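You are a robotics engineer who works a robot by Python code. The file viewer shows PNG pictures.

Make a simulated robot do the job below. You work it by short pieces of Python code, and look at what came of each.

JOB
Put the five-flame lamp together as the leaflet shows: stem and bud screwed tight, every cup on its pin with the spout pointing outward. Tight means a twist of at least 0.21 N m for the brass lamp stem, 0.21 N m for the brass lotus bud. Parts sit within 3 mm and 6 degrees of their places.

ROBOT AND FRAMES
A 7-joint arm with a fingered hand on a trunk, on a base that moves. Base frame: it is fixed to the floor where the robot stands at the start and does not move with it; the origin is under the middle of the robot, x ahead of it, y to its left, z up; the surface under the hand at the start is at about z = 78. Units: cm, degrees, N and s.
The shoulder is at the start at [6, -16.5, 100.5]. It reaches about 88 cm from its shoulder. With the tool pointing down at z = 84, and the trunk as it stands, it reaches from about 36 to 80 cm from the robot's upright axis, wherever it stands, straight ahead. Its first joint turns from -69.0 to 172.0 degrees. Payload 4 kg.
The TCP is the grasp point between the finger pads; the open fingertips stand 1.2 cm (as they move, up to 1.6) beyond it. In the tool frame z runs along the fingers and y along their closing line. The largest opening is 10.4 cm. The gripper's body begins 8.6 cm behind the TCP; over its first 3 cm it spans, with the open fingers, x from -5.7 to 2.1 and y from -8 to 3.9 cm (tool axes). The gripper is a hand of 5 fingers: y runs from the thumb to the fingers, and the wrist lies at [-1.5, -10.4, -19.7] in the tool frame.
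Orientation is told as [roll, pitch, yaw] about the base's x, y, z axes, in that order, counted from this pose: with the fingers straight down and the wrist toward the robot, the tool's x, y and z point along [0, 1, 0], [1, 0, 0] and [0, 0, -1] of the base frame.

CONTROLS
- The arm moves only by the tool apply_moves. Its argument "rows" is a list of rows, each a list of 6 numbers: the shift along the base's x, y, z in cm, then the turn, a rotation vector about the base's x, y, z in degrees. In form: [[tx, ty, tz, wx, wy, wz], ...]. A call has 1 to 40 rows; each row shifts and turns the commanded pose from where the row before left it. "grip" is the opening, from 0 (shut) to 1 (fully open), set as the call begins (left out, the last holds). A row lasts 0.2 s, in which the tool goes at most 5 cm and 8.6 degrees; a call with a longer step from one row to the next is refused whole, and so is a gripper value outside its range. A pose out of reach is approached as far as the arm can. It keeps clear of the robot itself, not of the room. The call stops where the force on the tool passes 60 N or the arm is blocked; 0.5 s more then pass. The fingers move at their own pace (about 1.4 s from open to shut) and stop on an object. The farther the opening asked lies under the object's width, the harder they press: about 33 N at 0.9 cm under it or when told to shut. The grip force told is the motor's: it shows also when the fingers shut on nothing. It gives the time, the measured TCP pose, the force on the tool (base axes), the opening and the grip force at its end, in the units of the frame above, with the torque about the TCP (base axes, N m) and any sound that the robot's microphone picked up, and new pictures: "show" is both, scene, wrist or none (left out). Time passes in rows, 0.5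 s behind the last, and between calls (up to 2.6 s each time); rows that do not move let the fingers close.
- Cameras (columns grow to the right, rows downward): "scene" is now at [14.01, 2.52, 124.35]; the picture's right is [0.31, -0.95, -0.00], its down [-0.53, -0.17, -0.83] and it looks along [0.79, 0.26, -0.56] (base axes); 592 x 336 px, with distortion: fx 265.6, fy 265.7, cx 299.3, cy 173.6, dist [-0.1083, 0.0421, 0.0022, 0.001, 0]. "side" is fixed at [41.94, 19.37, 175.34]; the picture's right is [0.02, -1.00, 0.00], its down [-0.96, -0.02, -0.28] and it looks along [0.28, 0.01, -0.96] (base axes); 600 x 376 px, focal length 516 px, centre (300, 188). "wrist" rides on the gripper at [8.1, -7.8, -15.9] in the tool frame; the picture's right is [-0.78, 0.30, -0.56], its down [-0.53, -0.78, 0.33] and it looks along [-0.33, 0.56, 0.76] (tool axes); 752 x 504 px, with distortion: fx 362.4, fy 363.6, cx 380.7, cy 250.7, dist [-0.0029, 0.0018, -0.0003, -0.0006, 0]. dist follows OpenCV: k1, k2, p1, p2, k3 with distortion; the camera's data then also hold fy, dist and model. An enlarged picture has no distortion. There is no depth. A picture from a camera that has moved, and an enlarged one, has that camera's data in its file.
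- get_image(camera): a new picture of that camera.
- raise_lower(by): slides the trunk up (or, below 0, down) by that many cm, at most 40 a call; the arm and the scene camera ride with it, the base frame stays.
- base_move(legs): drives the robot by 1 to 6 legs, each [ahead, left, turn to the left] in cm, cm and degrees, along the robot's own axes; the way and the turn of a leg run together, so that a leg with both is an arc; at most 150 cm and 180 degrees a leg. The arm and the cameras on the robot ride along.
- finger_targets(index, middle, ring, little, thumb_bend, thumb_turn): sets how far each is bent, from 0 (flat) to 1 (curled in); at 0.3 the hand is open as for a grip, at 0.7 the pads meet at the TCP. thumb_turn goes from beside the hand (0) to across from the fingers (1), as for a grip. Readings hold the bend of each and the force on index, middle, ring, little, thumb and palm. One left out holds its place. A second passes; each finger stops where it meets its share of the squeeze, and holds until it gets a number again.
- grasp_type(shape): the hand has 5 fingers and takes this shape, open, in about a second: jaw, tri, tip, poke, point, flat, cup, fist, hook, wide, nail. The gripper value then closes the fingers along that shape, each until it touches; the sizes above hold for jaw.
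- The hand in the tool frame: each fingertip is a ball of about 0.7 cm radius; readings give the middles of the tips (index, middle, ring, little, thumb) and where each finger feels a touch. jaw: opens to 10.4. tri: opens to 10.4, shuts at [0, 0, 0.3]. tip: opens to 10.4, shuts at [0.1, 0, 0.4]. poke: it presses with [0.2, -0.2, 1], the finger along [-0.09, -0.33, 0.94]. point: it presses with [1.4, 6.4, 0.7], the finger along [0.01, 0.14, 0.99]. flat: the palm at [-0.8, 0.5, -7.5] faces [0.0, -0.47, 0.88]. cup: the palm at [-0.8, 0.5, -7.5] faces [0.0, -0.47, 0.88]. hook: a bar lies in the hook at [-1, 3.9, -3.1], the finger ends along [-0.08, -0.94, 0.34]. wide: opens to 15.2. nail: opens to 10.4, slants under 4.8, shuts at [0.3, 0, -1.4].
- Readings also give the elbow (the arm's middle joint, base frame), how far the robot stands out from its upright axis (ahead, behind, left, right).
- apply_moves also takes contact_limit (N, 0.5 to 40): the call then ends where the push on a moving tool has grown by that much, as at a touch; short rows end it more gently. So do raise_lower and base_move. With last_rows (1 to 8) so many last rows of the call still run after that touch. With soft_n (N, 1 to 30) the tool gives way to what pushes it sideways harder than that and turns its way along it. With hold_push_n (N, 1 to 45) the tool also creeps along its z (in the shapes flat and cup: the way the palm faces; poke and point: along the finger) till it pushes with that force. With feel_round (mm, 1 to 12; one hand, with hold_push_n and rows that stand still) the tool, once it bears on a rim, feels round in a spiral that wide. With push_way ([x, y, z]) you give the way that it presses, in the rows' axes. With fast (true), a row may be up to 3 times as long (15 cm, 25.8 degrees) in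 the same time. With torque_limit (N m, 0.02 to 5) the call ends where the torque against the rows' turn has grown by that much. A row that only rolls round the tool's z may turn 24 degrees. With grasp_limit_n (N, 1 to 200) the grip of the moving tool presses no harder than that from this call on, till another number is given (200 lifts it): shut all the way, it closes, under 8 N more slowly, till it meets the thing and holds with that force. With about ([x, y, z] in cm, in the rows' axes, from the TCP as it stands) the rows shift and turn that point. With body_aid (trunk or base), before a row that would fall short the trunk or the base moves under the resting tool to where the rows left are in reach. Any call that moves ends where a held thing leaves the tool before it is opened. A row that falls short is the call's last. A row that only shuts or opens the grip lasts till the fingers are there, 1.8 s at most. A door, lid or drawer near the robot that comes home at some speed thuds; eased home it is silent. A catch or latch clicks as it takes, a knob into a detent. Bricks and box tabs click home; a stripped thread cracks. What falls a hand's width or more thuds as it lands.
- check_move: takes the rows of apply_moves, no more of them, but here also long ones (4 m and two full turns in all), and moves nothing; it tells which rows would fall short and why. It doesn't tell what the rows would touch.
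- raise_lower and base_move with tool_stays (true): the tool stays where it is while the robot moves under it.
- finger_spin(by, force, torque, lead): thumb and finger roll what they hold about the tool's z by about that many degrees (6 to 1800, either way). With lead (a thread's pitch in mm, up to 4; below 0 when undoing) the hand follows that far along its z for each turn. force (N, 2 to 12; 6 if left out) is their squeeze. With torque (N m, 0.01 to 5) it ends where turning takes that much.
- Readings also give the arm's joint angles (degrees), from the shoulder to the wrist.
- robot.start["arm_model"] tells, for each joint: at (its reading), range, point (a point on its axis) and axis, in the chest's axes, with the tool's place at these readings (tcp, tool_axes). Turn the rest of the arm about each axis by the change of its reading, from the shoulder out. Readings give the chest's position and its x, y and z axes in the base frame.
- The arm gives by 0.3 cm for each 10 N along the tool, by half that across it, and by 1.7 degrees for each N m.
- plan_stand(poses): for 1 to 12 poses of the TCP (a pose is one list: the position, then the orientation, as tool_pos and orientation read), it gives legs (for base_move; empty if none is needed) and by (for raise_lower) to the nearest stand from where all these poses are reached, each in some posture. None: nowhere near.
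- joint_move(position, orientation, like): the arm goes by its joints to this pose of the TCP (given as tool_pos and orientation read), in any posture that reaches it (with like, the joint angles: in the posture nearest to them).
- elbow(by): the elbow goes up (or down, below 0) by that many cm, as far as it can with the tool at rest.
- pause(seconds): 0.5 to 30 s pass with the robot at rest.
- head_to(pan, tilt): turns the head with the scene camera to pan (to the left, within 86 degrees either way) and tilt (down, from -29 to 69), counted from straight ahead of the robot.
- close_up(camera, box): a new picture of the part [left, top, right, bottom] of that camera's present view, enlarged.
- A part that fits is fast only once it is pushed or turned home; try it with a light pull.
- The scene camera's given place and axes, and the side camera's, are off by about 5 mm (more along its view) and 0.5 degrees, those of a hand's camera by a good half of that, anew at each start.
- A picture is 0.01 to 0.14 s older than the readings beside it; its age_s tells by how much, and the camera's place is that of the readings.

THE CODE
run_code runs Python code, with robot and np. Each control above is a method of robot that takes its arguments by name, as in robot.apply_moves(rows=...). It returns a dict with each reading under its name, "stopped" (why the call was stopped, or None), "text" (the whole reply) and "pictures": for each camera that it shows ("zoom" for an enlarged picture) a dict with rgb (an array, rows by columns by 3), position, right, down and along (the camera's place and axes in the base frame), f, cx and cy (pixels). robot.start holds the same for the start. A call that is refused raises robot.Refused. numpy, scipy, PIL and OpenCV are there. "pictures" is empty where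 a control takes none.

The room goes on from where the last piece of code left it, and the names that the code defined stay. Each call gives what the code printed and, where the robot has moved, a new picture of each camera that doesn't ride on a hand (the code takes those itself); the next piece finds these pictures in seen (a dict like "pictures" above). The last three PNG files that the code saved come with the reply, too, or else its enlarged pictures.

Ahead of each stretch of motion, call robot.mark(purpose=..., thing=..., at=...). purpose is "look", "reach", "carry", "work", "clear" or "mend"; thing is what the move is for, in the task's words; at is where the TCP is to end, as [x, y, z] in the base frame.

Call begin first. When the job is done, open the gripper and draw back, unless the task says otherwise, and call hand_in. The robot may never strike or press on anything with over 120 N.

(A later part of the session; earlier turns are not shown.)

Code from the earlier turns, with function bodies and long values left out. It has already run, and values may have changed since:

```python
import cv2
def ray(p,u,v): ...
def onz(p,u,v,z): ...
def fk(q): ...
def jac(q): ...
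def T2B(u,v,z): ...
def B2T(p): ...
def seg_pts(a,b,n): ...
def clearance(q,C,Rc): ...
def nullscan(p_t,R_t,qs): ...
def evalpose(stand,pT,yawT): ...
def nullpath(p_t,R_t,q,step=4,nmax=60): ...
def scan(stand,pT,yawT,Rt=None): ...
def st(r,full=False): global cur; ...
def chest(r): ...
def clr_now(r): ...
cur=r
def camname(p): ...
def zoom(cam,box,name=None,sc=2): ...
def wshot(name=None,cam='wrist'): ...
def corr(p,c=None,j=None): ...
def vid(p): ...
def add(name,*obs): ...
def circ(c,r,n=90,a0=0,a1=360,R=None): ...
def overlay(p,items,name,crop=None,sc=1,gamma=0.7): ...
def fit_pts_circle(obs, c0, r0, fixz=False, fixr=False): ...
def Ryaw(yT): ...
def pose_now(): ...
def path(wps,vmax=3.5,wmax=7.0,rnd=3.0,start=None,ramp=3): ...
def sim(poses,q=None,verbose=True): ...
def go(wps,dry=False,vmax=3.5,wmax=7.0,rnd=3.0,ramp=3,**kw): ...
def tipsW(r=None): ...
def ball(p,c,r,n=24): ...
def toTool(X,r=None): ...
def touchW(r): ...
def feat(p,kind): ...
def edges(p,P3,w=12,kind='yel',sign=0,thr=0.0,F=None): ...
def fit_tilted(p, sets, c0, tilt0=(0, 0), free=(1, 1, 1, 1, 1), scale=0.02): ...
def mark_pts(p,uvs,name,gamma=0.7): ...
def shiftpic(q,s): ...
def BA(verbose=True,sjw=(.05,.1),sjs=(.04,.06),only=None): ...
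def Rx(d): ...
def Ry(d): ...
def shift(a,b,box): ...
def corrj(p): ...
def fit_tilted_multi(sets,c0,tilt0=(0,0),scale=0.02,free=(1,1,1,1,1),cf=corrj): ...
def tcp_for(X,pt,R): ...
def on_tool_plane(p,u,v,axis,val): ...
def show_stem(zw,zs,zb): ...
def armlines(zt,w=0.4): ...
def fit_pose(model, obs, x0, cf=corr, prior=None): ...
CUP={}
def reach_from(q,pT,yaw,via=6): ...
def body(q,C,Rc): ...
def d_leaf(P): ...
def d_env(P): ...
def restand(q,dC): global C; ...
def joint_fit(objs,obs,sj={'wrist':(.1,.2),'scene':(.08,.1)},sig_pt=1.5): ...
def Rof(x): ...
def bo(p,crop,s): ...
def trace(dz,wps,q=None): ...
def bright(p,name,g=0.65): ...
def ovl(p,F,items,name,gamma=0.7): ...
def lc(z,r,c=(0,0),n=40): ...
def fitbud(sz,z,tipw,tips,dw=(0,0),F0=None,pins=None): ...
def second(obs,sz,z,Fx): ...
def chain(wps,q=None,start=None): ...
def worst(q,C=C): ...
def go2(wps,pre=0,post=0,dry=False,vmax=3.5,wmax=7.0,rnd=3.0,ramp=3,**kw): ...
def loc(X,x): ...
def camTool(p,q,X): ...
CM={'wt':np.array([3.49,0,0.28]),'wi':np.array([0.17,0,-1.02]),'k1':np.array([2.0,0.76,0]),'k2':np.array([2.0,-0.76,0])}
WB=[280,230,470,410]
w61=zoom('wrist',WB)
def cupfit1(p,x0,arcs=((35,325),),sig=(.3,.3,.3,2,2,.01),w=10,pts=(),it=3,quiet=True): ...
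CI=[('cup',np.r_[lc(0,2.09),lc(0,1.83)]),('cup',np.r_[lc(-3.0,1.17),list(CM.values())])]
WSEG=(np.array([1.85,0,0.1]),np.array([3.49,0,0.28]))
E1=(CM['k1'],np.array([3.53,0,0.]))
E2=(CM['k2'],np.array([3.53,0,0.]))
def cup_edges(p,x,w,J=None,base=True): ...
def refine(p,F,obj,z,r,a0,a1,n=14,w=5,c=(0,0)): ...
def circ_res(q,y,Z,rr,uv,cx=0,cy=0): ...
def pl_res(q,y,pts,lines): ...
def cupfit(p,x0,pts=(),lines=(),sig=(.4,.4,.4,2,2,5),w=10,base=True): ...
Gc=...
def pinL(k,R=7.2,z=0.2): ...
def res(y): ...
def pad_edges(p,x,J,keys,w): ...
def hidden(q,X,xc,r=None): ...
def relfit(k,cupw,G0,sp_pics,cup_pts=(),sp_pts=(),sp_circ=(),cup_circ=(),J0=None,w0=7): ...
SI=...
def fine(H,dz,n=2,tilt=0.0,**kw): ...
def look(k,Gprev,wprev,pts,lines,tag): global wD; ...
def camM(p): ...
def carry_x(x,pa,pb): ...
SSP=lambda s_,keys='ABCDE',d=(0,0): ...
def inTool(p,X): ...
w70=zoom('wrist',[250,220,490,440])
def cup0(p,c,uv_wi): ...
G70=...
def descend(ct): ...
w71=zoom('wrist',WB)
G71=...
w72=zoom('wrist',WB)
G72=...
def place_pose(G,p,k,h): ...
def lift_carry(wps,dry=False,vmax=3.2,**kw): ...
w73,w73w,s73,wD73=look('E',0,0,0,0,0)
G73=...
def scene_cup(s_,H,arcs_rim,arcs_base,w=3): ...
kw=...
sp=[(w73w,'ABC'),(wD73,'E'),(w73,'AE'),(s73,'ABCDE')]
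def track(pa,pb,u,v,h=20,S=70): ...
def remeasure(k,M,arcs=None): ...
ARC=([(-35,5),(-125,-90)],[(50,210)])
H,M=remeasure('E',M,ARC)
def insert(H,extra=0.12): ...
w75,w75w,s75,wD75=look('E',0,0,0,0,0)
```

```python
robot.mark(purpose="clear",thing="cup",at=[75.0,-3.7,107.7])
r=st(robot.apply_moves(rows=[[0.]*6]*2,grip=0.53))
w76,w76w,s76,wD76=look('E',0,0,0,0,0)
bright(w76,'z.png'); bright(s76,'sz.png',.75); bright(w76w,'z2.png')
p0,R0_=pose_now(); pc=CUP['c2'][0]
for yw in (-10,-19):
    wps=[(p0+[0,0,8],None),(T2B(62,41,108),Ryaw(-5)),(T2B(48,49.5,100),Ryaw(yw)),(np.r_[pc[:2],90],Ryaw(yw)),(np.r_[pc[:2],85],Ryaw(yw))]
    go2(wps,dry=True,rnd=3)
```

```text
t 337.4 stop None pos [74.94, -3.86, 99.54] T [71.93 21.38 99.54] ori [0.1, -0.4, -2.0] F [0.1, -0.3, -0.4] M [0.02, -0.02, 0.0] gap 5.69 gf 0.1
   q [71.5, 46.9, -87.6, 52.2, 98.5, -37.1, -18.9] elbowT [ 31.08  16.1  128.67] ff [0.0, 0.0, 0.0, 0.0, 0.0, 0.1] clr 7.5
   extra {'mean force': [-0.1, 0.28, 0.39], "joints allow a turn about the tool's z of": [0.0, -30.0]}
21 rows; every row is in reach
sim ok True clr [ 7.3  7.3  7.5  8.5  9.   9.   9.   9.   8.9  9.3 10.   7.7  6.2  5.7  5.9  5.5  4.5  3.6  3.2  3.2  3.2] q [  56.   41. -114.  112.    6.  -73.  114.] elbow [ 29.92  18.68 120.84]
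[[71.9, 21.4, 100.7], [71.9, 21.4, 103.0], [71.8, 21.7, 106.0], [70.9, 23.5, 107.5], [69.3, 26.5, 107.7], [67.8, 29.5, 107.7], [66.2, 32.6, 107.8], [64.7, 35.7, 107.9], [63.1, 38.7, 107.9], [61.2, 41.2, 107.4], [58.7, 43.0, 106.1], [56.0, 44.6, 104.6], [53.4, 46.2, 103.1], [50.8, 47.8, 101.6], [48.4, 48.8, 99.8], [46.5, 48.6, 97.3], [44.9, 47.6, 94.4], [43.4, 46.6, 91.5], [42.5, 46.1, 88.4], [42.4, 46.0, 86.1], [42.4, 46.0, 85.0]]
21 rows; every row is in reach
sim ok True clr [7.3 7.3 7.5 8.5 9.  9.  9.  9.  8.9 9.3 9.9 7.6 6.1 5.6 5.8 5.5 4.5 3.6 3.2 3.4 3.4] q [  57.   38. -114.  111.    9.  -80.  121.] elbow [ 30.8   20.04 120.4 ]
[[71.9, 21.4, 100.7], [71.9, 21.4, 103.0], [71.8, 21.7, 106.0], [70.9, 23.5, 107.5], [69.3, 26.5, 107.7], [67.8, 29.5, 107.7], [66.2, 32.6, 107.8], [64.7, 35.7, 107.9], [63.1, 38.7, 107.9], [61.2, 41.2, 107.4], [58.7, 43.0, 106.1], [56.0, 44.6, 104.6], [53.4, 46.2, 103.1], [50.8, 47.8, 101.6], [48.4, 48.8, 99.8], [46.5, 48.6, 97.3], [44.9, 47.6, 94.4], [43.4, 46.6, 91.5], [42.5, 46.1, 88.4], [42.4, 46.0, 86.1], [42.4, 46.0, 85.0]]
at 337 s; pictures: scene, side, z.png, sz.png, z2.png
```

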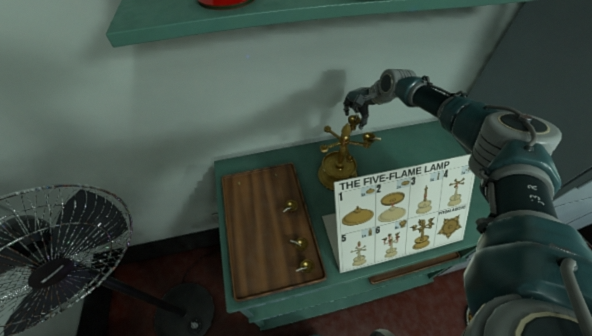

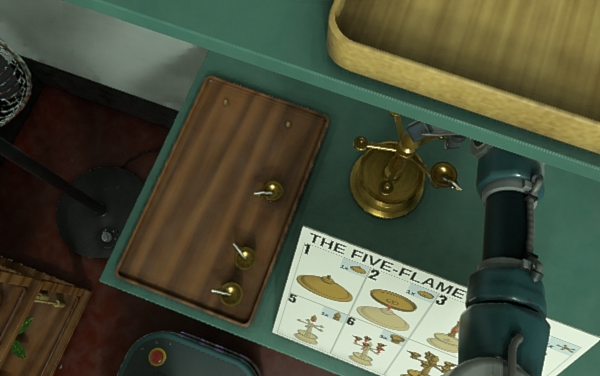

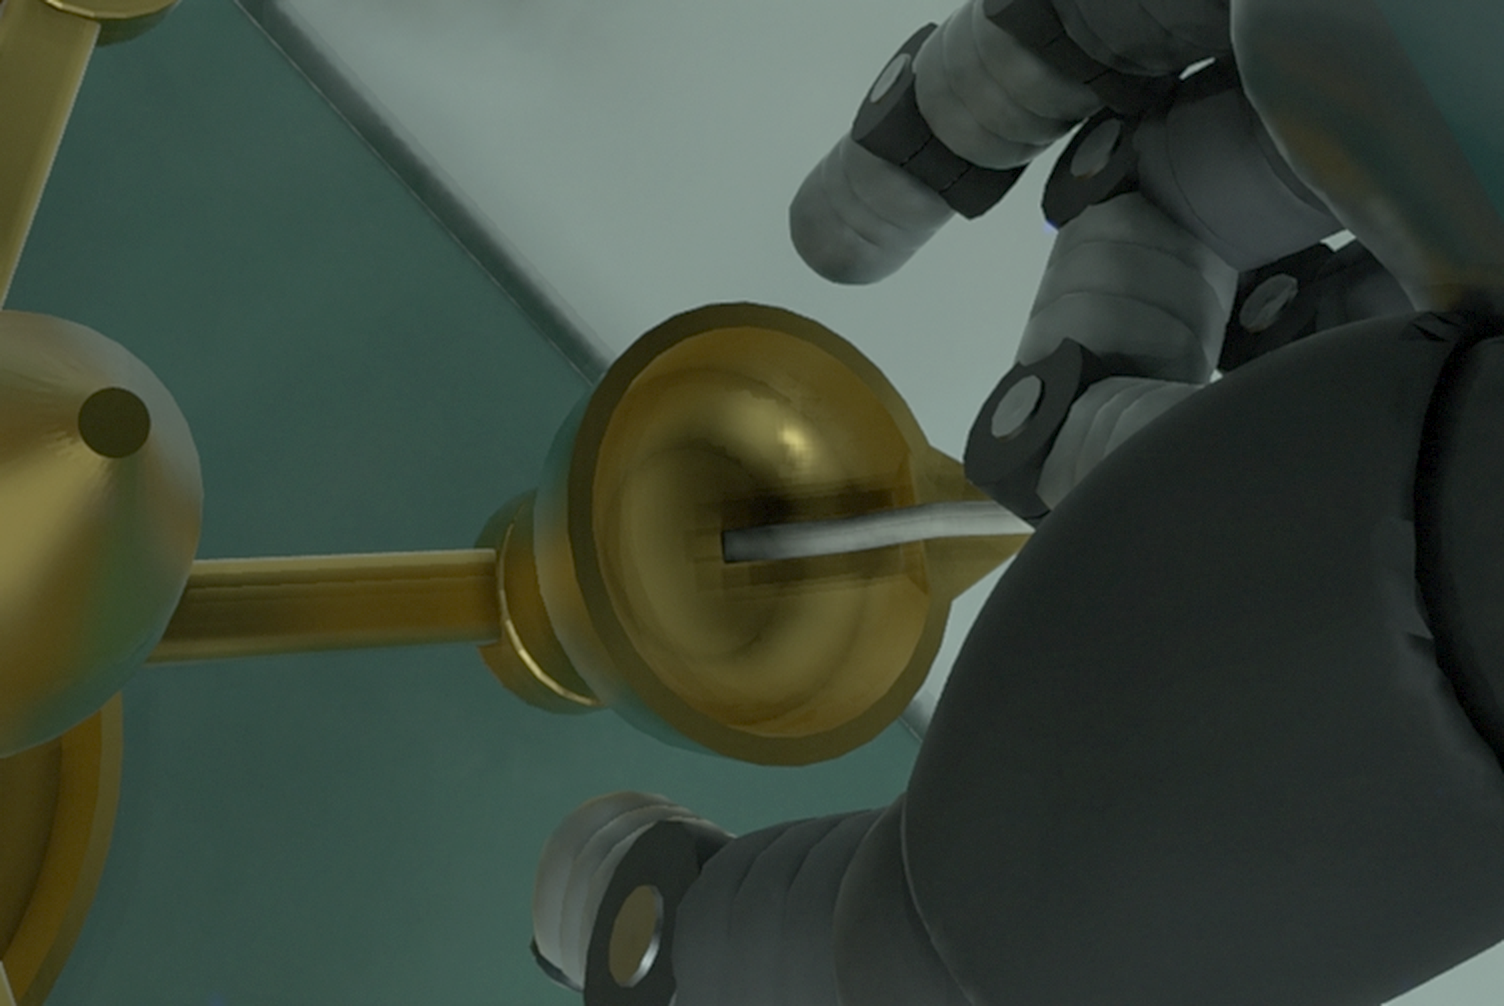

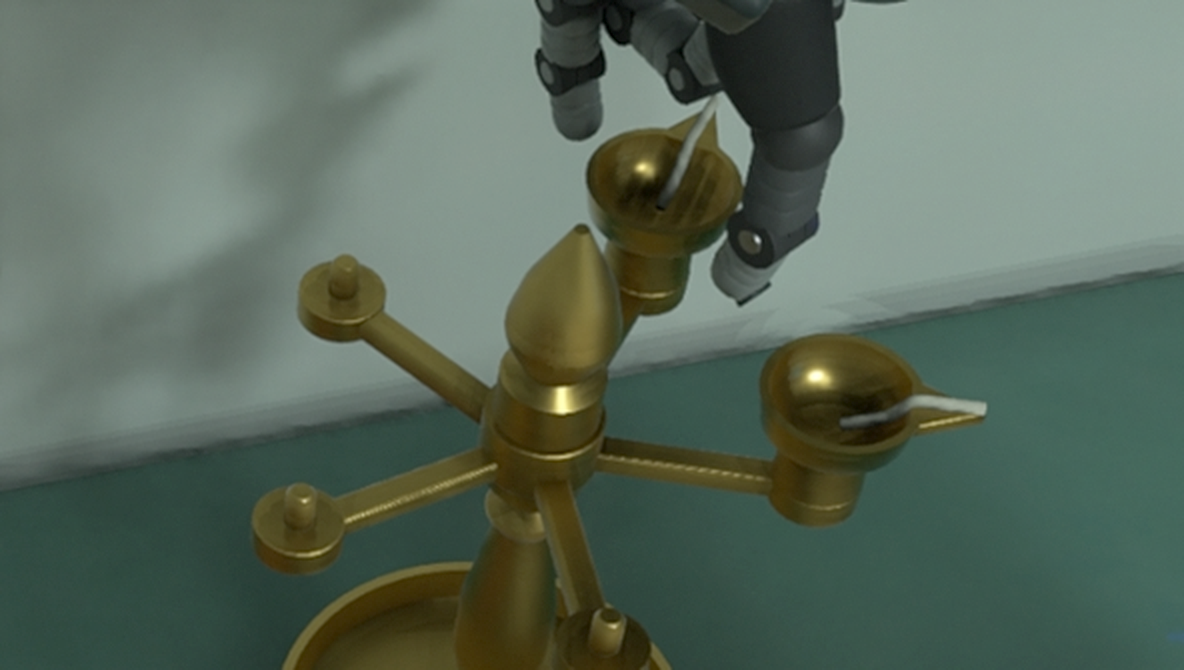

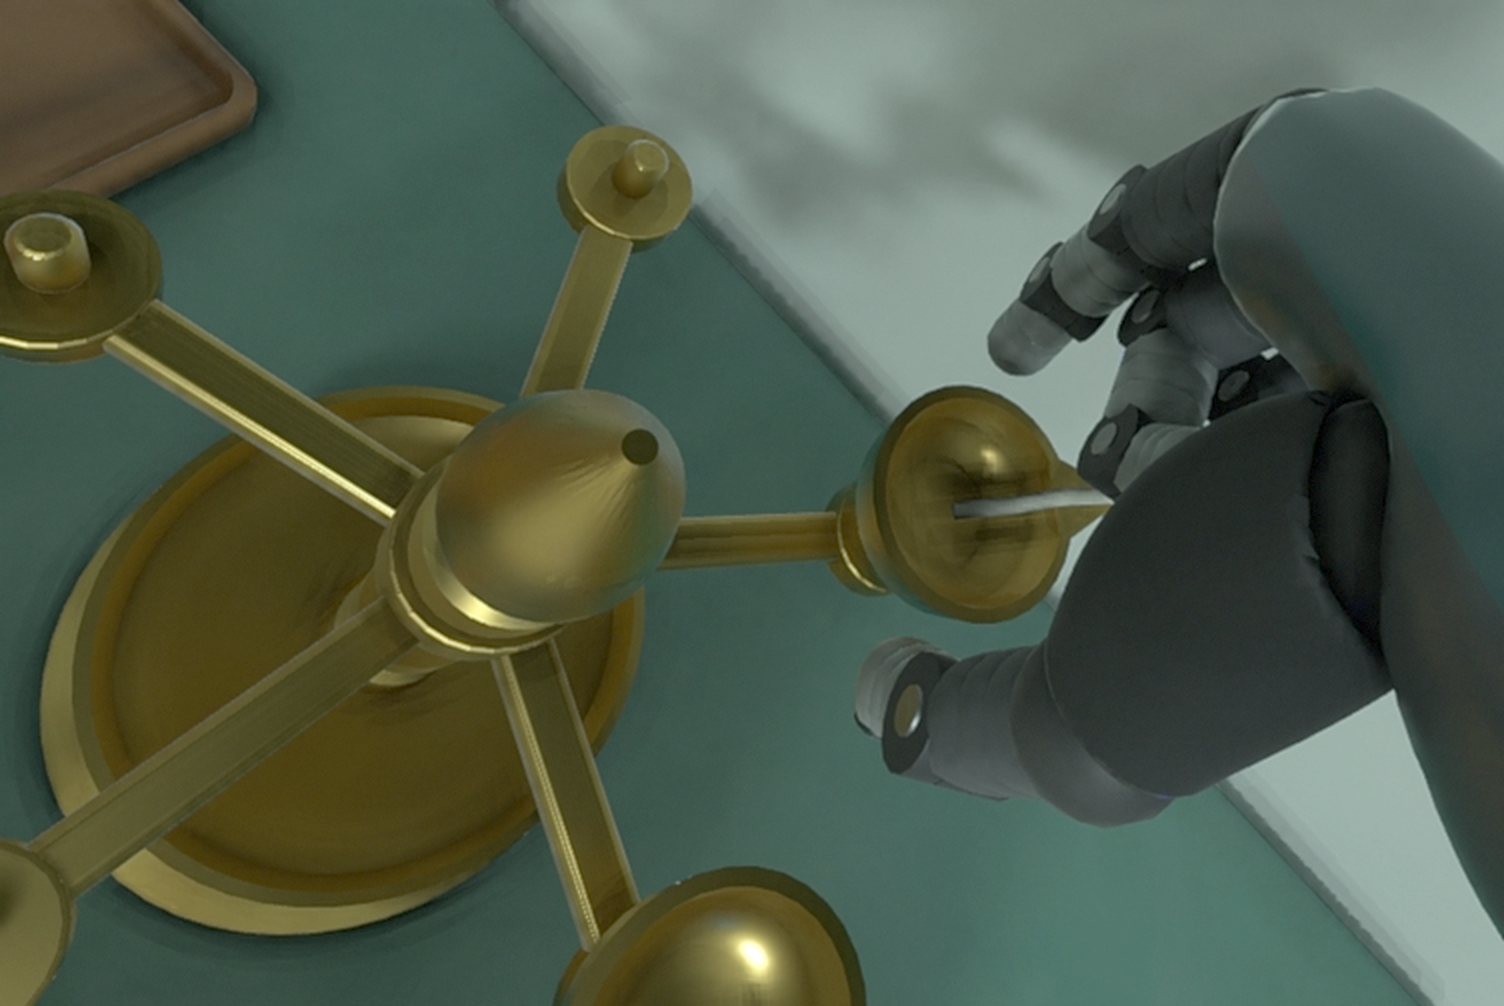

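```python
G76=cupfit(w76,carry_x(M['G']['cup'],M['pics'][0],w76),pts=[(CM['wi'],725,546),(CM['k1'],929,447),(CM['k2'],952,600)],lines=[(WSEG,960,517),(E2,1000,566)],w=9)
H=relfit('E',w76,G76,[(w76w,'ABC'),(wD76,'E'),(w76,'E'),(s76,'ABCDE')],cup_pts=[(s76,CM['wt'],716,96),(s76,CM['wi'],661,208)],
  sp_pts=[(w76w,pinL('B'),43,237),(w76w,pinL('A'),649,154),(s76,pinL('A'),346,262),(s76,pinL('B'),300,492),(s76,pinL('C'),610,616)],w0=7)
assert abs(H['dy'])<3 and H['d'][2]<-0.9
robot.mark(purpose="reach",thing="cup",at=[float(pc[0]),float(pc[1]),81.65])
yw=-12
wps=[(p0+[0,0,8],None),(T2B(62,41,108),Ryaw(-5)),(T2B(48,49.5,100),Ryaw(yw)),(np.r_[pc[:2],90],Ryaw(yw)),(np.r_[pc[:2],85],Ryaw(yw))]
r=go2(wps,rnd=3)
w80=zoom('wrist',[250,220,490,440]); bright(w80,'z.png')
```

```text
cup [ 74.53  -3.68  99.93   0.21  -0.17 -62.8 ] n 69 inl 68 base 12 | tool rim [ 0.17 -0.42 -0.39] bottom [ 0.18 -0.43  2.61] o -60.8 ptres [ 0.5 -0.6  1.4 -2.8  1.7  0.4  0.3 -0.2]
res [(69, 0.6), (8, 0.6), (2, 0.8), (2, 1.3), (2, 0.7), (2, 0.4), (2, 0.8), (2, 1.2), (2, 1.5), (50, 0.5), (9, 0.3), (10, 0.3), (97, 0.4), (24, 0.3)]
sp [71.2   2.72 97.66 -0.13  0.21  9.27] cup [ 74.52  -3.72  99.76   0.74  -0.11 -62.75]
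bottom - pin top [ 0.03  0.   -1.1 ] +- [0.01 0.02 0.03] tilt [ 0.87 -0.32] yaw err -0.0
21 rows; every row is in reach
sim ok True clr [ 7.3  7.3  7.5  8.5  9.   9.   9.   9.   8.9  9.3 10.   7.7  6.2  5.7  5.9  5.5  4.5  3.6  3.2  3.3  3.3] q [  56.   40. -114.  111.    6.  -75.  116.] elbow [ 30.12  18.98 120.75]
t 342.9 stop None pos [55.22, 29.06, 85.02] T [42.35 45.83 85.02] ori [0.1, 0.0, -31.3] F [0.1, -0.6, -0.6] M [0.0, -0.01, -0.01] gap 5.69 gf 0.1
   q [56.7, 40.6, -113.8, 112.3, 6.5, -74.9, 115.2] elbowT [ 29.56  19.15 120.84] ff [0.0, 0.1, 0.0, 0.0, 0.0, 0.1] clr 3.1
   extra {"joints allow a turn about the tool's z of": [90.0, -360.0]}
at 343 s; pictures: scene, side, z.png
```

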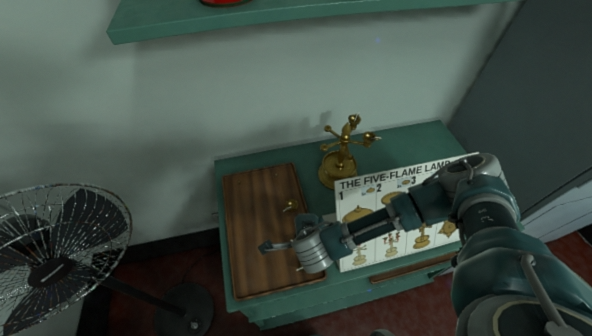

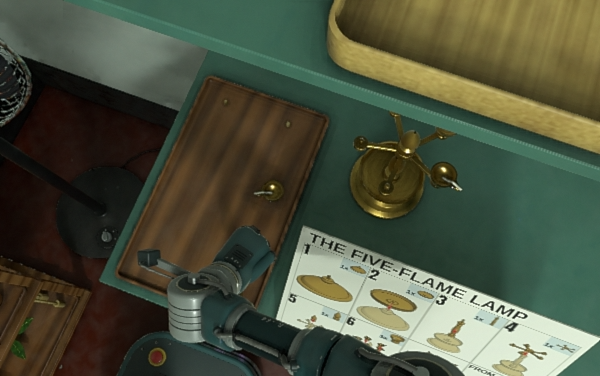

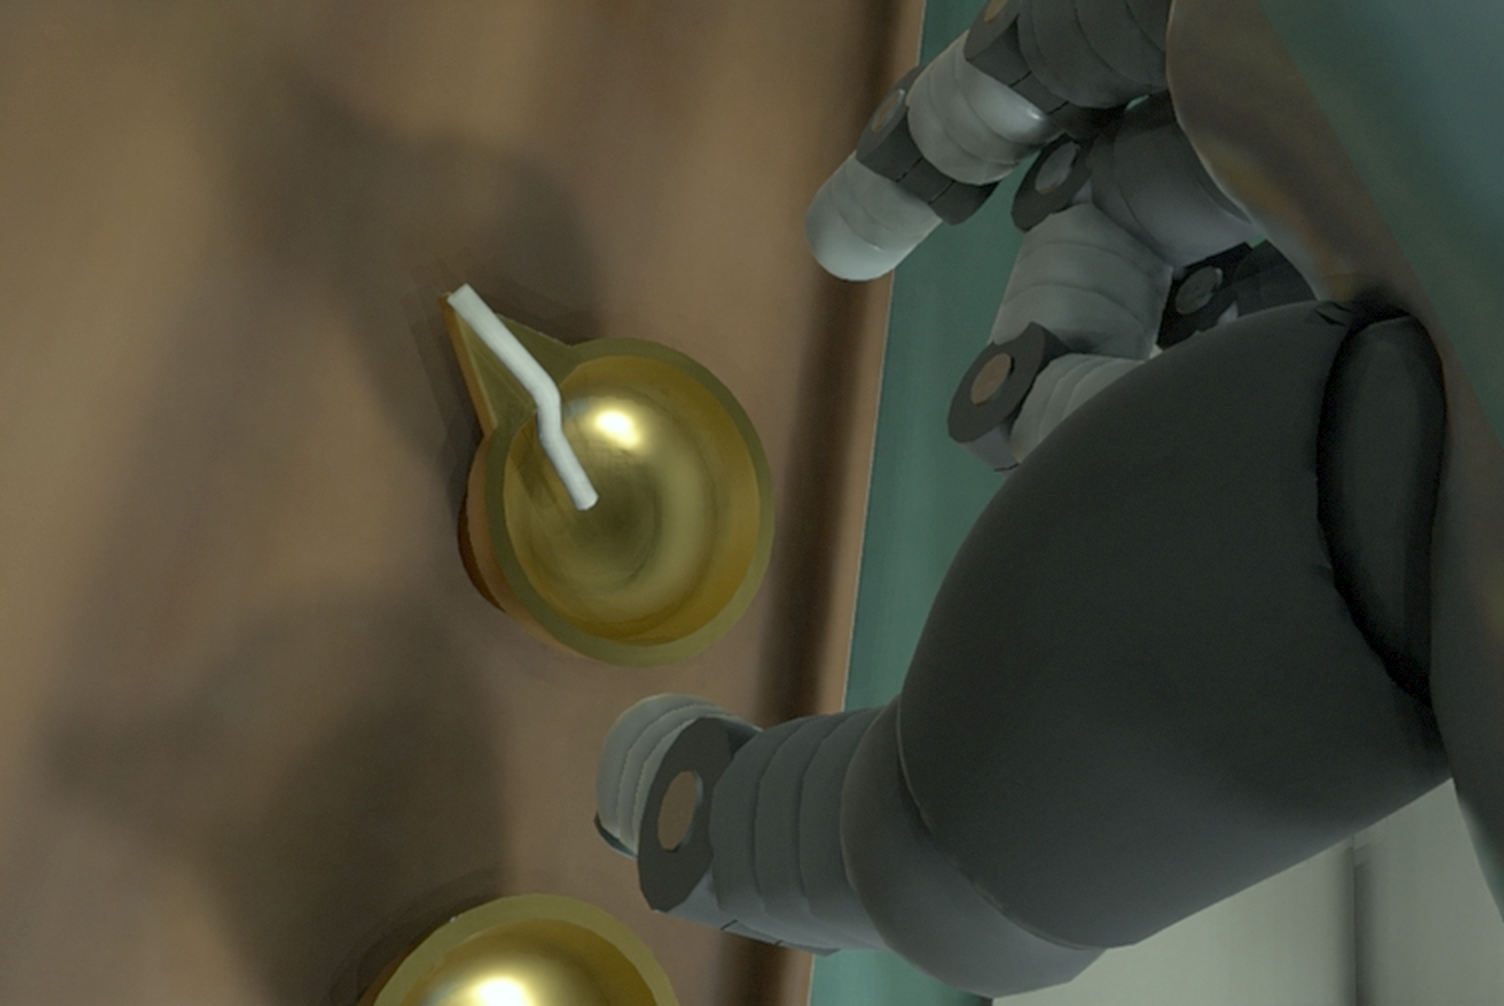

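```python
G80=cupfit(w80,cup0(w80,'c2',(588,504)),pts=[(CM['wi'],588,504),(CM['wt'],457,290),(CM['k1'],495,432),(CM['k2'],574,346)],sig=(.4,.4,.2,.4,.4,3),w=8); ct=inTool(w80,G80['cup'][:3]); print(ct)
assert len(G80['E'])>50
r=descend(ct)
w81=zoom('wrist',WB); bright(w81,'z.png')
```

```text
cup [55.2  29.25 81.85 -0.03  0.12 41.21] n 69 inl 67 base 10 | tool rim [ 0.15 -0.11  3.17] bottom [ 0.14 -0.12  6.17] o 72.5 ptres [ 1.6 -1.6  0.3  0.5 -1.6 -3.5 -3.7 -1.2]
[0.25 0.05 3.35]
d [ 0.28  0.06 -3.45]
4 rows; every row is in reach
sim ok True clr [3.1 3.3 3.4 3.4] q [  54.   38. -114.  106.    4.  -71.  117.] elbow [ 29.78  19.99 119.04]
t 344.7 stop None pos [55.44, 29.37, 81.54] T [42.46 46.19 81.54] ori [0.1, 0.0, -31.3] F [0.4, 0.4, -0.1] M [-0.01, -0.02, -0.01] gap 5.69 gf 0.0
   q [54.1, 37.8, -114.7, 106.1, 4.4, -71.8, 117.2] elbowT [ 29.73  20.03 118.87] ff [0.0, 0.0, 0.0, 0.0, 0.1, 0.1] clr 3.6
   extra {"joints allow a turn about the tool's z of": [100.0, -350.0]}
at 345 s; pictures: scene, side, z.png
```

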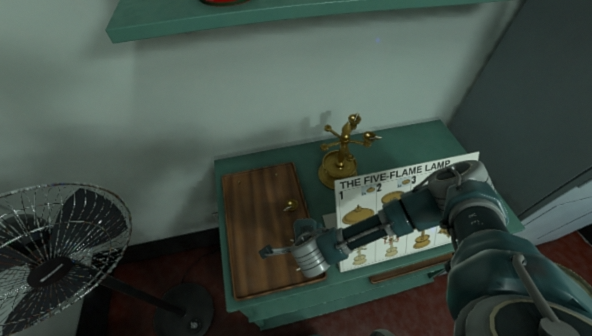

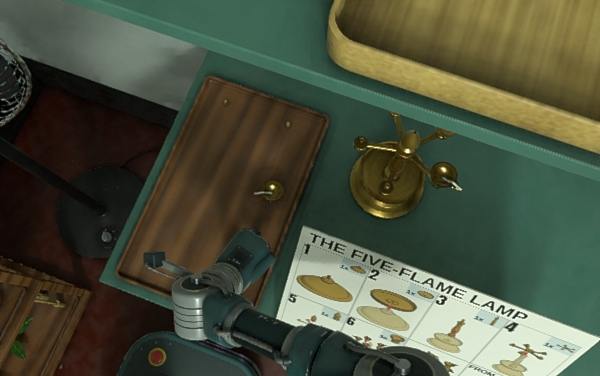

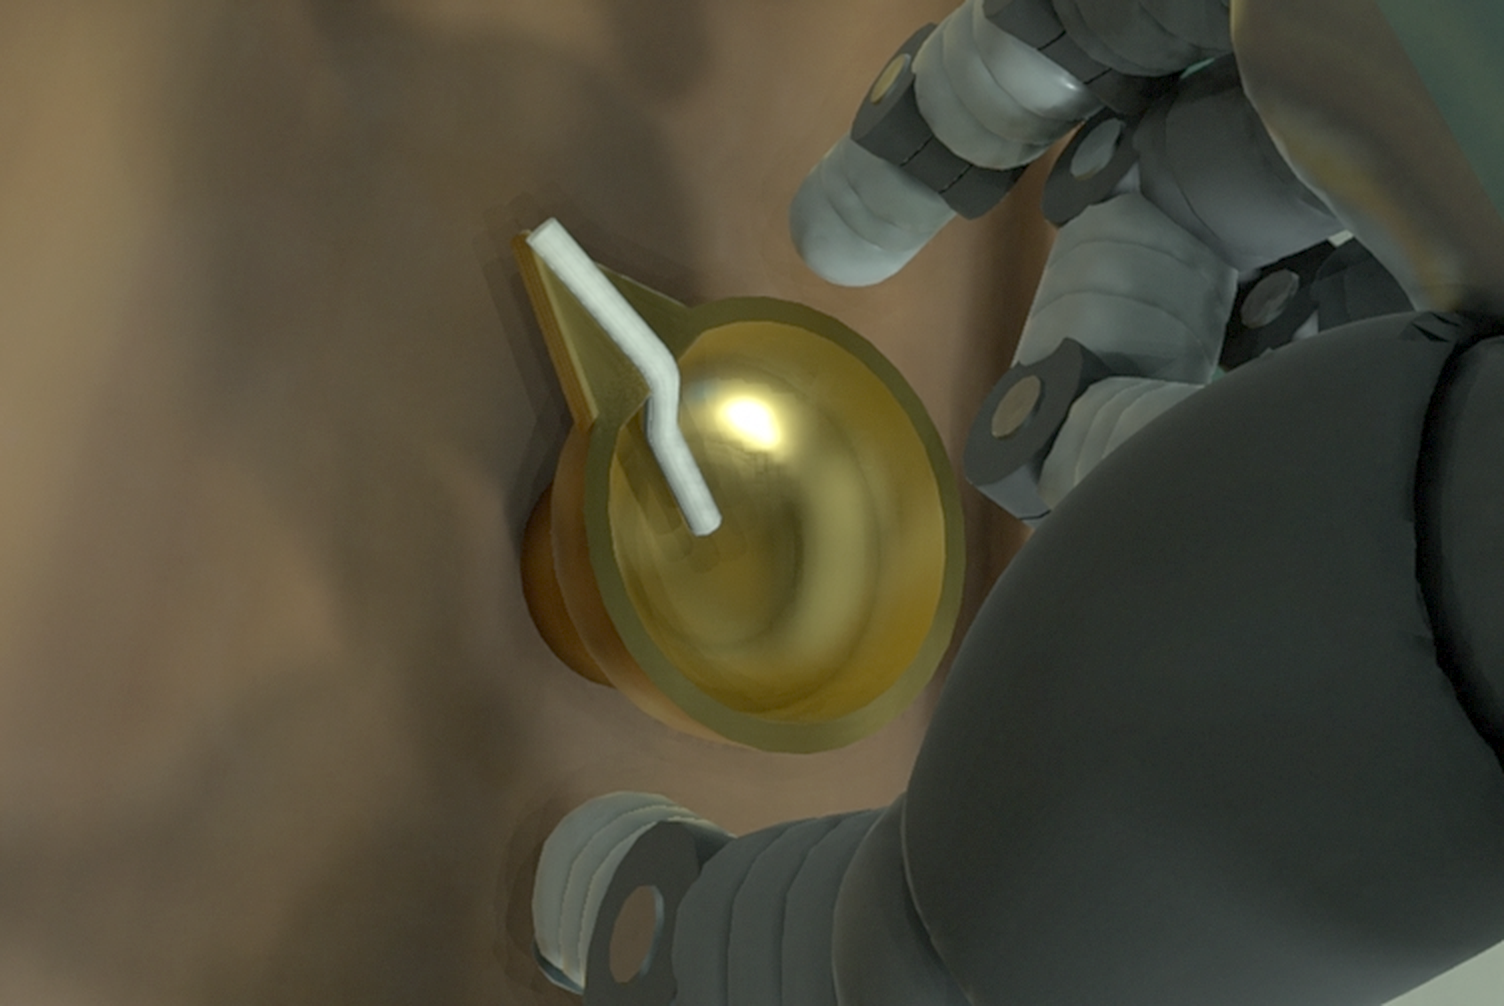

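```python
G81=cupfit(w81,cup0(w81,'c2',(708,527)),pts=[(CM['wi'],708,527),(CM['wt'],541,228),(CM['k1'],597,418),(CM['k2'],691,306)],sig=(.4,.4,.2,.4,.4,3),w=8); ct=inTool(w81,G81['cup'][:3]); print(ct, cur['fingertips'])
ovl(w81,G81,CI,'z.png')
```

```text
cup [55.31 29.31 81.81 -0.03 -0.13 41.77] n 69 inl 69 base 13 | tool rim [-0.12 -0.08 -0.27] bottom [-0.12 -0.08  2.73] o 73.1 ptres [ 2.8 -1.9  0.1  0.3 -3.3 -0.9 -3.2 -0.9]
[-0.09 -0.11 -0.11] [[0.0, 3.52, 0.43], [-0.77, -0.34, -4.79], [-2.43, -0.67, -5.5], [-3.66, -0.86, -6.2], [0.05, -3.48, 0.22]]
at 345 s; pictures: z.png
```

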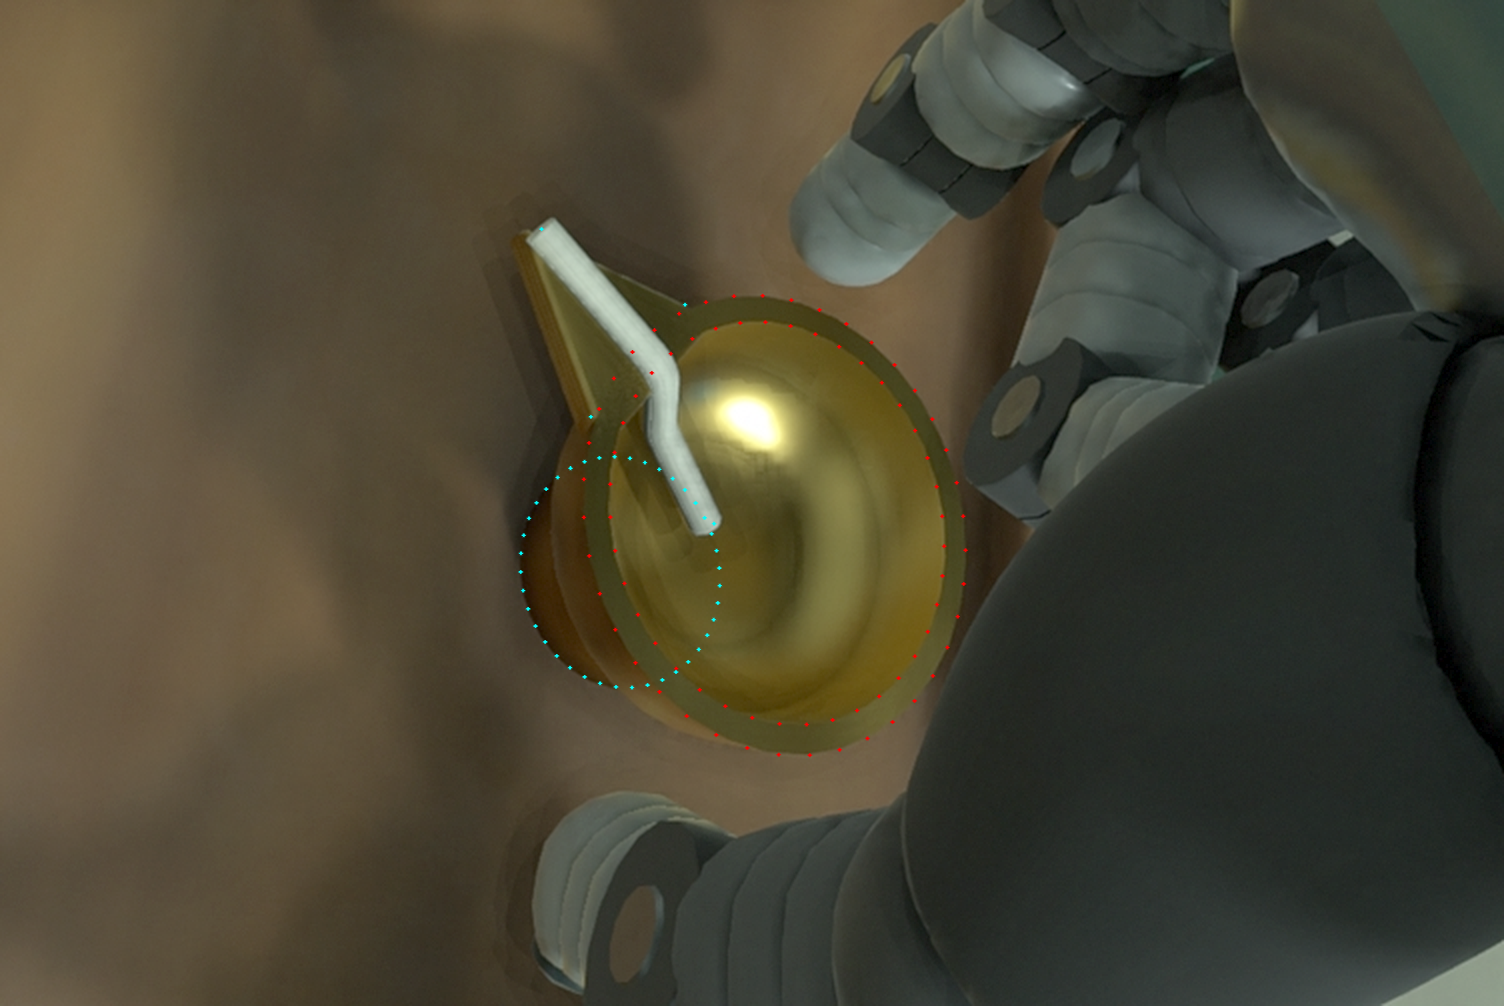

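```python
def triL(*obs):
    A=np.zeros((3,3));b=np.zeros(3)
    for p,G,u,v in obs:
        o,d=ray(corr(p),u,v); x=G['cup']; o=(o-x[:3])@Rof(x); d=d@Rof(x); Mx=np.eye(3)-np.outer(d,d); A+=Mx; b+=Mx@o
    return np.linalg.solve(A,b)
print('wi',triL((w71,G71,714,547),(w81,G81,708,527),(w61,Gc,722,541)),'wt',triL((w70,G70,870,486),(w80,G80,457,290),(w81,G81,541,228)),'k1',triL((w71,G71,917,440),(w81,G81,597,418)),'k2',triL((w71,G71,941,597),(w81,G81,691,306)))
CM['wi']=np.r_[triL((w71,G71,714,547),(w81,G81,708,527),(w61,Gc,722,541))*[1,0,1]]
p0,R0_=pose_now(); d=R0_@np.array([-0.12,0.03,0])
r=st(robot.apply_moves(rows=[[float(d[0]),float(d[1]),0,0,0,0]]+[[0.]*6]*3,grip=0.0,grasp_limit_n=6.5))
print(r['fingertips'])
w82=zoom('wrist',WB); bright(w82,'z.png')
```

```text
wi [ 0.18  0.   -1.09] wt [ 3.5  -0.01  0.27] k1 [1.95 0.74 0.03] k2 [ 1.94 -0.77  0.03]
t 346.0 stop None pos [55.32, 29.02, 81.7] T [42.46 45.82 81.7 ] ori [0.1, 0.0, -31.3] F [-0.3, 0.4, 0.0] M [0.0, -0.04, 0.0] gap 2.97 gf 6.1
   q [54.2, 38.1, -114.7, 106.3, 4.4, -71.6, 117.1] elbowT [ 29.64  20.14 119.06] ff [3.9, 0.0, 0.0, 0.1, 3.9, 0.0] clr 3.5
   extra {'mean force': [0.27, 0.13, 0.07], 'touch': [[0.05, 1.64, 0.44], None, None, None, [-0.04, -2.19, 0.17]], "joints allow a turn about the tool's z of": [100.0, -350.0]}
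[[0.08, 2.04, 0.3], [-0.77, -0.34, -4.79], [-2.48, -0.64, -5.61], [-3.66, -0.86, -6.2], [-0.03, -2.8, 0.26]]
at 346 s; pictures: scene, side, z.png
```

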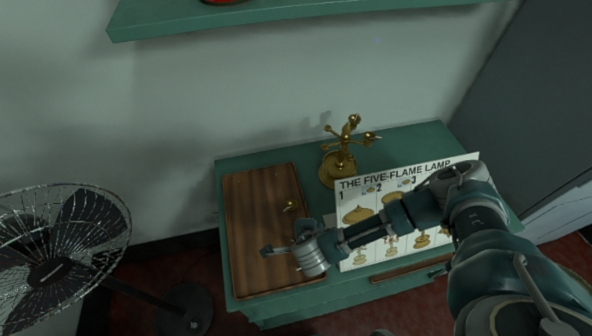

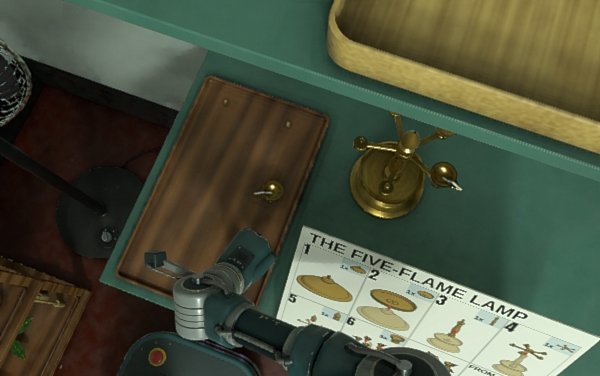

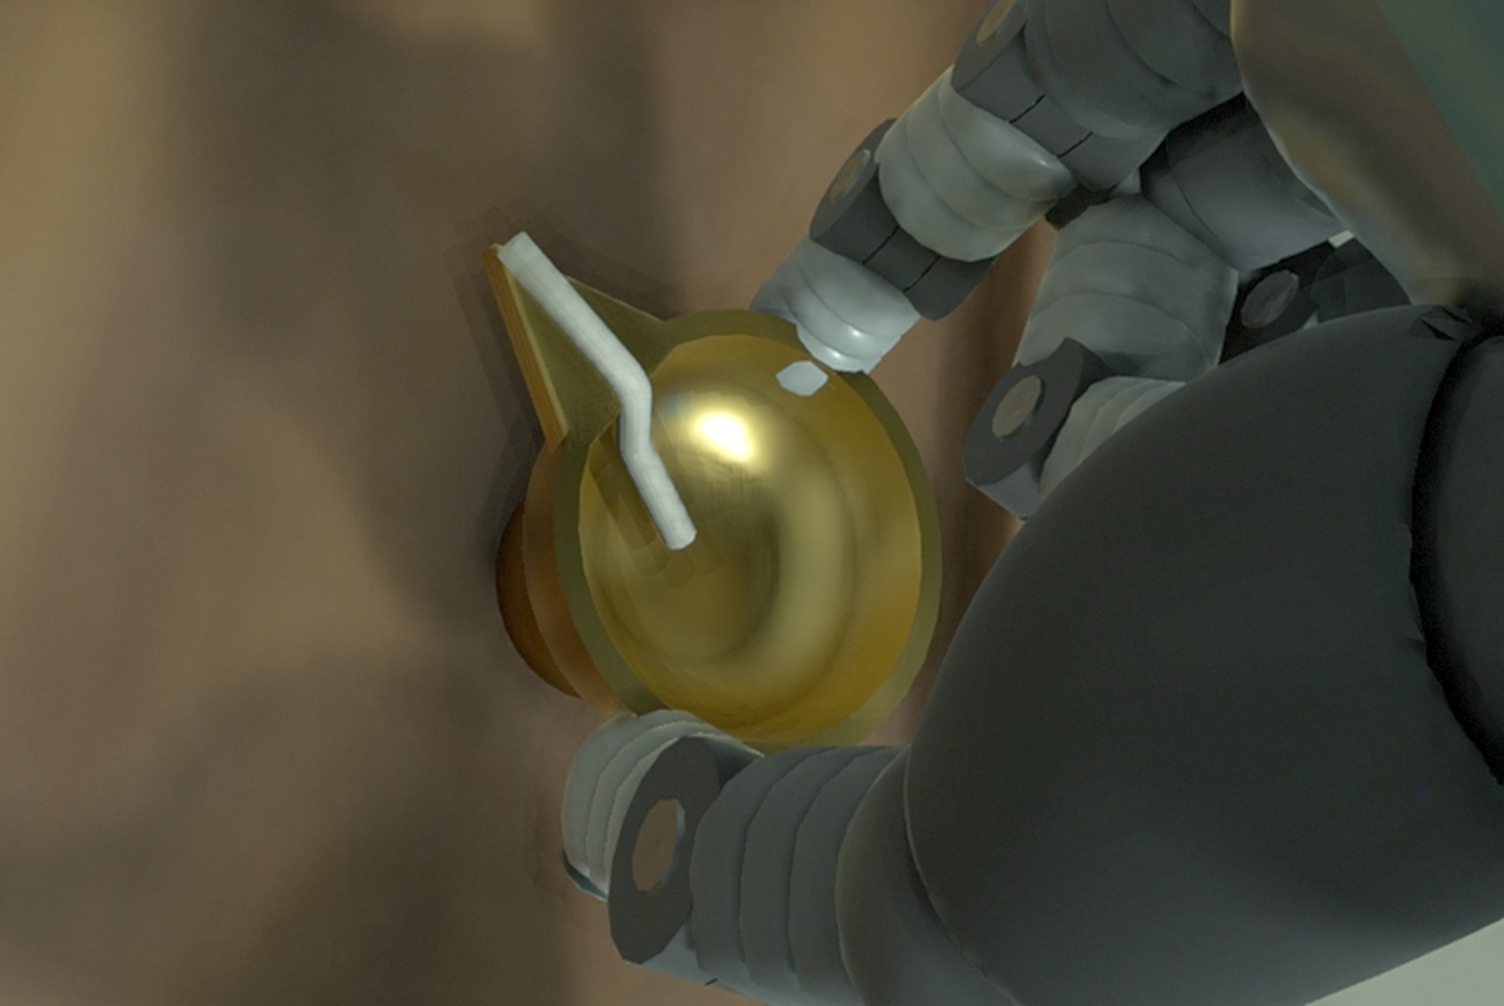

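```python
CM['k1']=np.array([1.95,.755,0.02]); CM['k2']=np.array([1.95,-.755,0.02])
w82=zoom('wrist',WB)
def shift0(G,pa,pb,uv_wi):
    x=carry_x(G['cup'],pa,pb); X=x[:3]+Rof(x)@CM['wi']; x[:3]+=onz(corr(pb),*uv_wi,X[2])-X; return x
G82=cupfit(w82,shift0(G81,w81,w82,(683,541)),pts=[(CM['wi'],683,541),(CM['wt'],512,242),(CM['k1'],567,433),(CM['k2'],663,321)],sig=(.4,.4,.2,.6,.6,3),w=7); print(inTool(w82,G82['cup'][:3]))
ovl(w82,G82,CI,'z.png')
pt,Rt_,yw=place_pose(G82,w82,'A',0.8); print(pt,yw)
p0,R0_=pose_now()
wps=[(p0+[0,0.7,7],None),(T2B(49,49.5,99),None),(T2B(63,42,107.5),Ryaw(-30)),(np.r_[pt[:2],107.5],Rt_),(pt,Rt_)]
lift_carry(wps,dry=True)
```

```text
cup [55.1  29.27 81.66 -0.34 -0.51 41.53] n 70 inl 70 base 13 | tool rim [ 0.1  -0.31  0.04] bottom [ 0.09 -0.28  3.04] o 72.8 ptres [ 0.1 -1.9  0.1 -0.4 -0.5  0.4 -0.1 -0.1]
[ 0.13 -0.34 -0.03]
[ 78.31   3.51 101.61] -44.08804052981185
24 rows; every row is in reach
sim ok True clr [ 3.2  3.3  3.6  4.   4.7  5.4  6.1  6.1  6.1  6.8  8.2 10.1  9.9  9.3  9.   8.6  8.3  8.   8.7  8.7  8.7  8.7] q [ 78.  34. -95.  63.  48. -68.  86.] elbow [ 36.25  22.1  129.68]
[[42.4, 45.9, 83.6], [42.4, 46.1, 85.1], [42.5, 46.4, 87.3], [43.3, 46.9, 90.1], [44.8, 47.6, 92.6], [46.4, 48.4, 95.1], [48.1, 49.0, 97.5], [50.1, 48.7, 99.5], [52.4, 47.7, 101.1], [54.8, 46.4, 102.5], [57.2, 45.1, 104.0], [59.6, 43.8, 105.4], [61.9, 42.4, 106.7], [64.0, 40.5, 107.4], [65.9, 38.2, 107.5], [67.8, 35.7, 107.5], [69.7, 33.3, 107.5], [71.4, 31.0, 107.3], [72.4, 29.7, 105.9], [72.6, 29.5, 103.9], [72.6, 29.5, 102.4], [72.6, 29.5, 101.6]]
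at 346 s; pictures: scene, side, z.png
```

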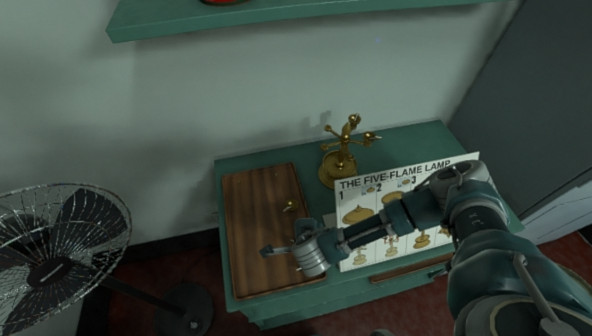

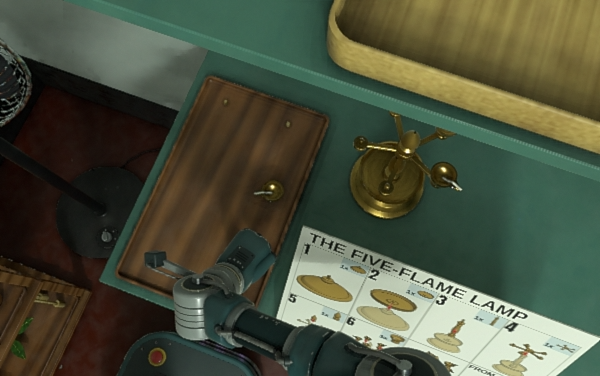

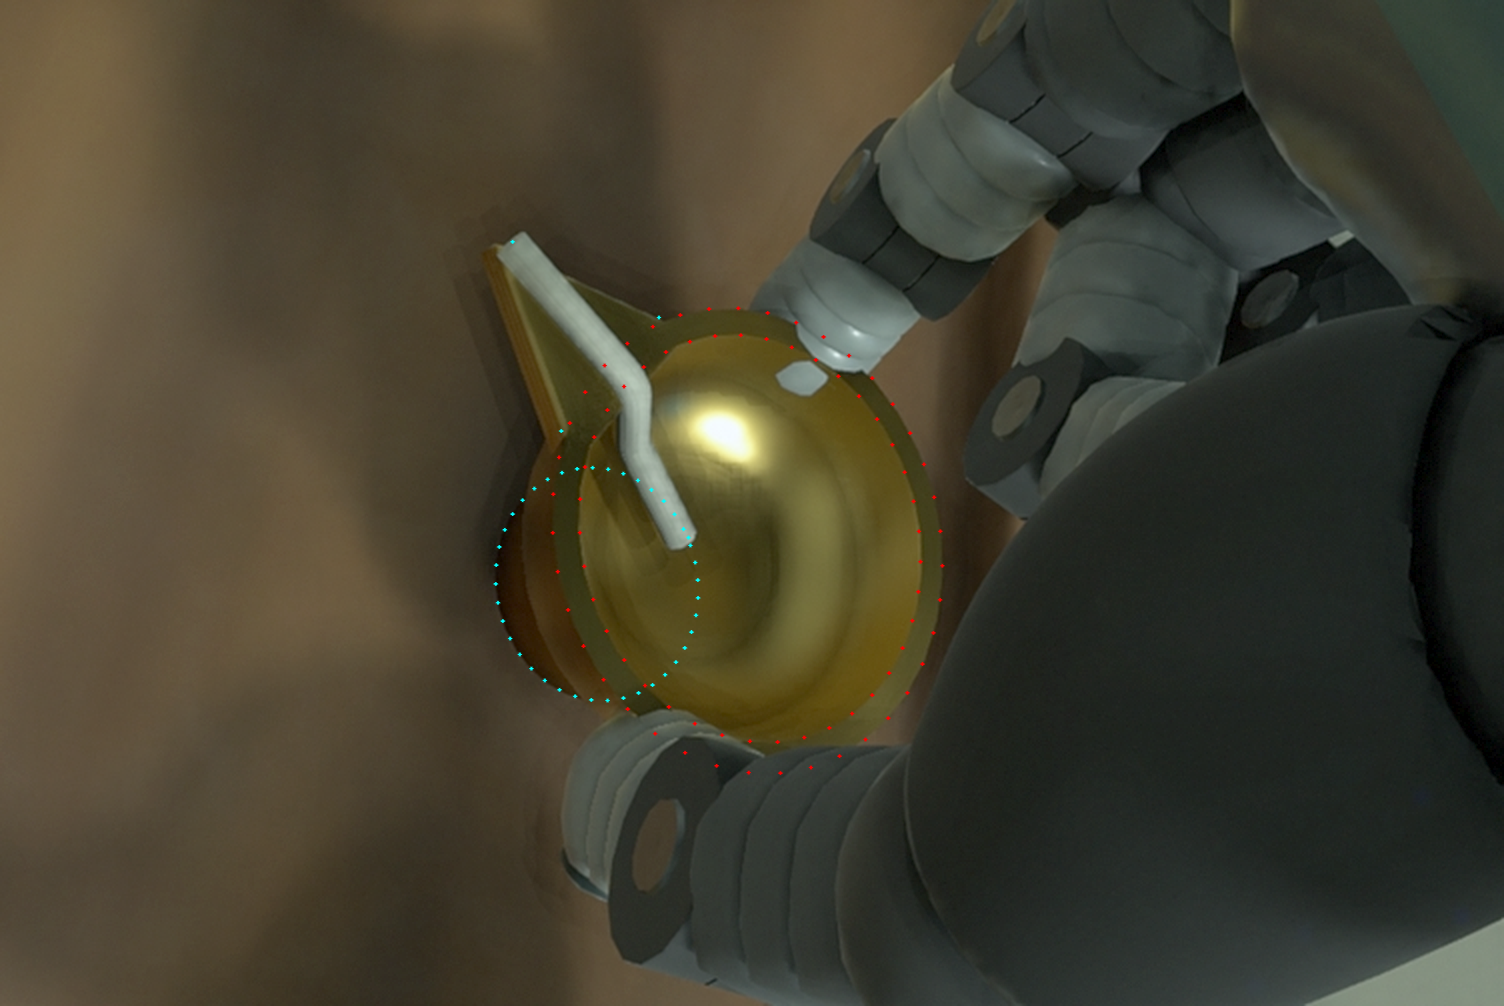

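```python
r=st(robot.apply_moves(rows=[[0.]*6]*2)); print(r['fingertips'])
if r['finger forces'][0]>5.5 and r['finger forces'][4]>5.5:
    robot.mark(purpose="carry",thing="cup",at=[float(pt[0]),float(pt[1]),99.7])
    r=lift_carry(wps); print(r['fingertips'])
    WW=[230,200,620,500]
    w83,w83w,s83,wD83=look('A',0,0,0,0,0)
    bright(w83,'z.png'); bright(s83,'sz.png',.75); bright(w83w,'z2.png')
```

```text
t 346.9 stop None pos [55.3, 29.03, 81.67] T [42.44 45.82 81.67] ori [0.1, 0.0, -31.3] F [0.4, 0.5, -0.7] M [-0.01, 0.02, -0.02] gap 2.99 gf 6.3
   q [54.2, 38.1, -114.7, 106.2, 4.4, -71.6, 117.1] elbowT [ 29.64  20.14 119.06] ff [6.7, 0.1, 0.0, 0.0, 6.7, 0.0] clr 3.4
   extra {'mean force': [-0.11, 0.13, -0.02], 'touch': [[0.05, 1.67, 0.46], None, None, None, [0.04, -2.22, 0.22]], "joints allow a turn about the tool's z of": [100.0, -350.0]}
[[-0.01, 2.05, 0.48], [-0.74, -0.27, -5.57], [-2.47, -0.74, -6.19], [-3.54, -0.68, -6.86], [0.01, -2.66, 0.35]]
24 rows; every row is in reach
sim ok True clr [ 3.2  3.3  3.6  4.   4.7  5.4  6.1  6.1  6.1  6.8  8.2 10.1  9.9  9.3  9.   8.6  8.3  8.   8.7  8.7  8.7  8.7] q [ 78.  34. -95.  63.  48. -68.  86.] elbow [ 36.25  22.1  129.68]
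t 352.6 stop None pos [78.46, 3.65, 101.6] T [ 72.74  29.63 101.6 ] ori [-0.1, 0.0, -63.7] F [0.7, 0.5, 0.7] M [-0.01, -0.04, 0.01] gap 2.96 gf 6.6
   q [76.8, 34.1, -93.2, 63.4, 46.3, -69.4, 86.6] elbowT [ 36.4   22.1  129.75] ff [6.8, 0.0, 0.1, 0.0, 6.7, 0.1] clr 8.8
   extra {'touch': [[-0.03, 1.55, 0.4], None, None, None, [0.14, -2.11, 0.24]], "joints allow a turn about the tool's z of": [50.0, -100.0]}
[[-0.01, 2.05, 0.48], [-0.87, -0.24, -5.92], [-2.52, -0.37, -6.54], [-3.73, -0.58, -7.05], [0.01, -2.66, 0.35]]
at 353 s; pictures: scene, side, z.png, sz.png, z2.png
```

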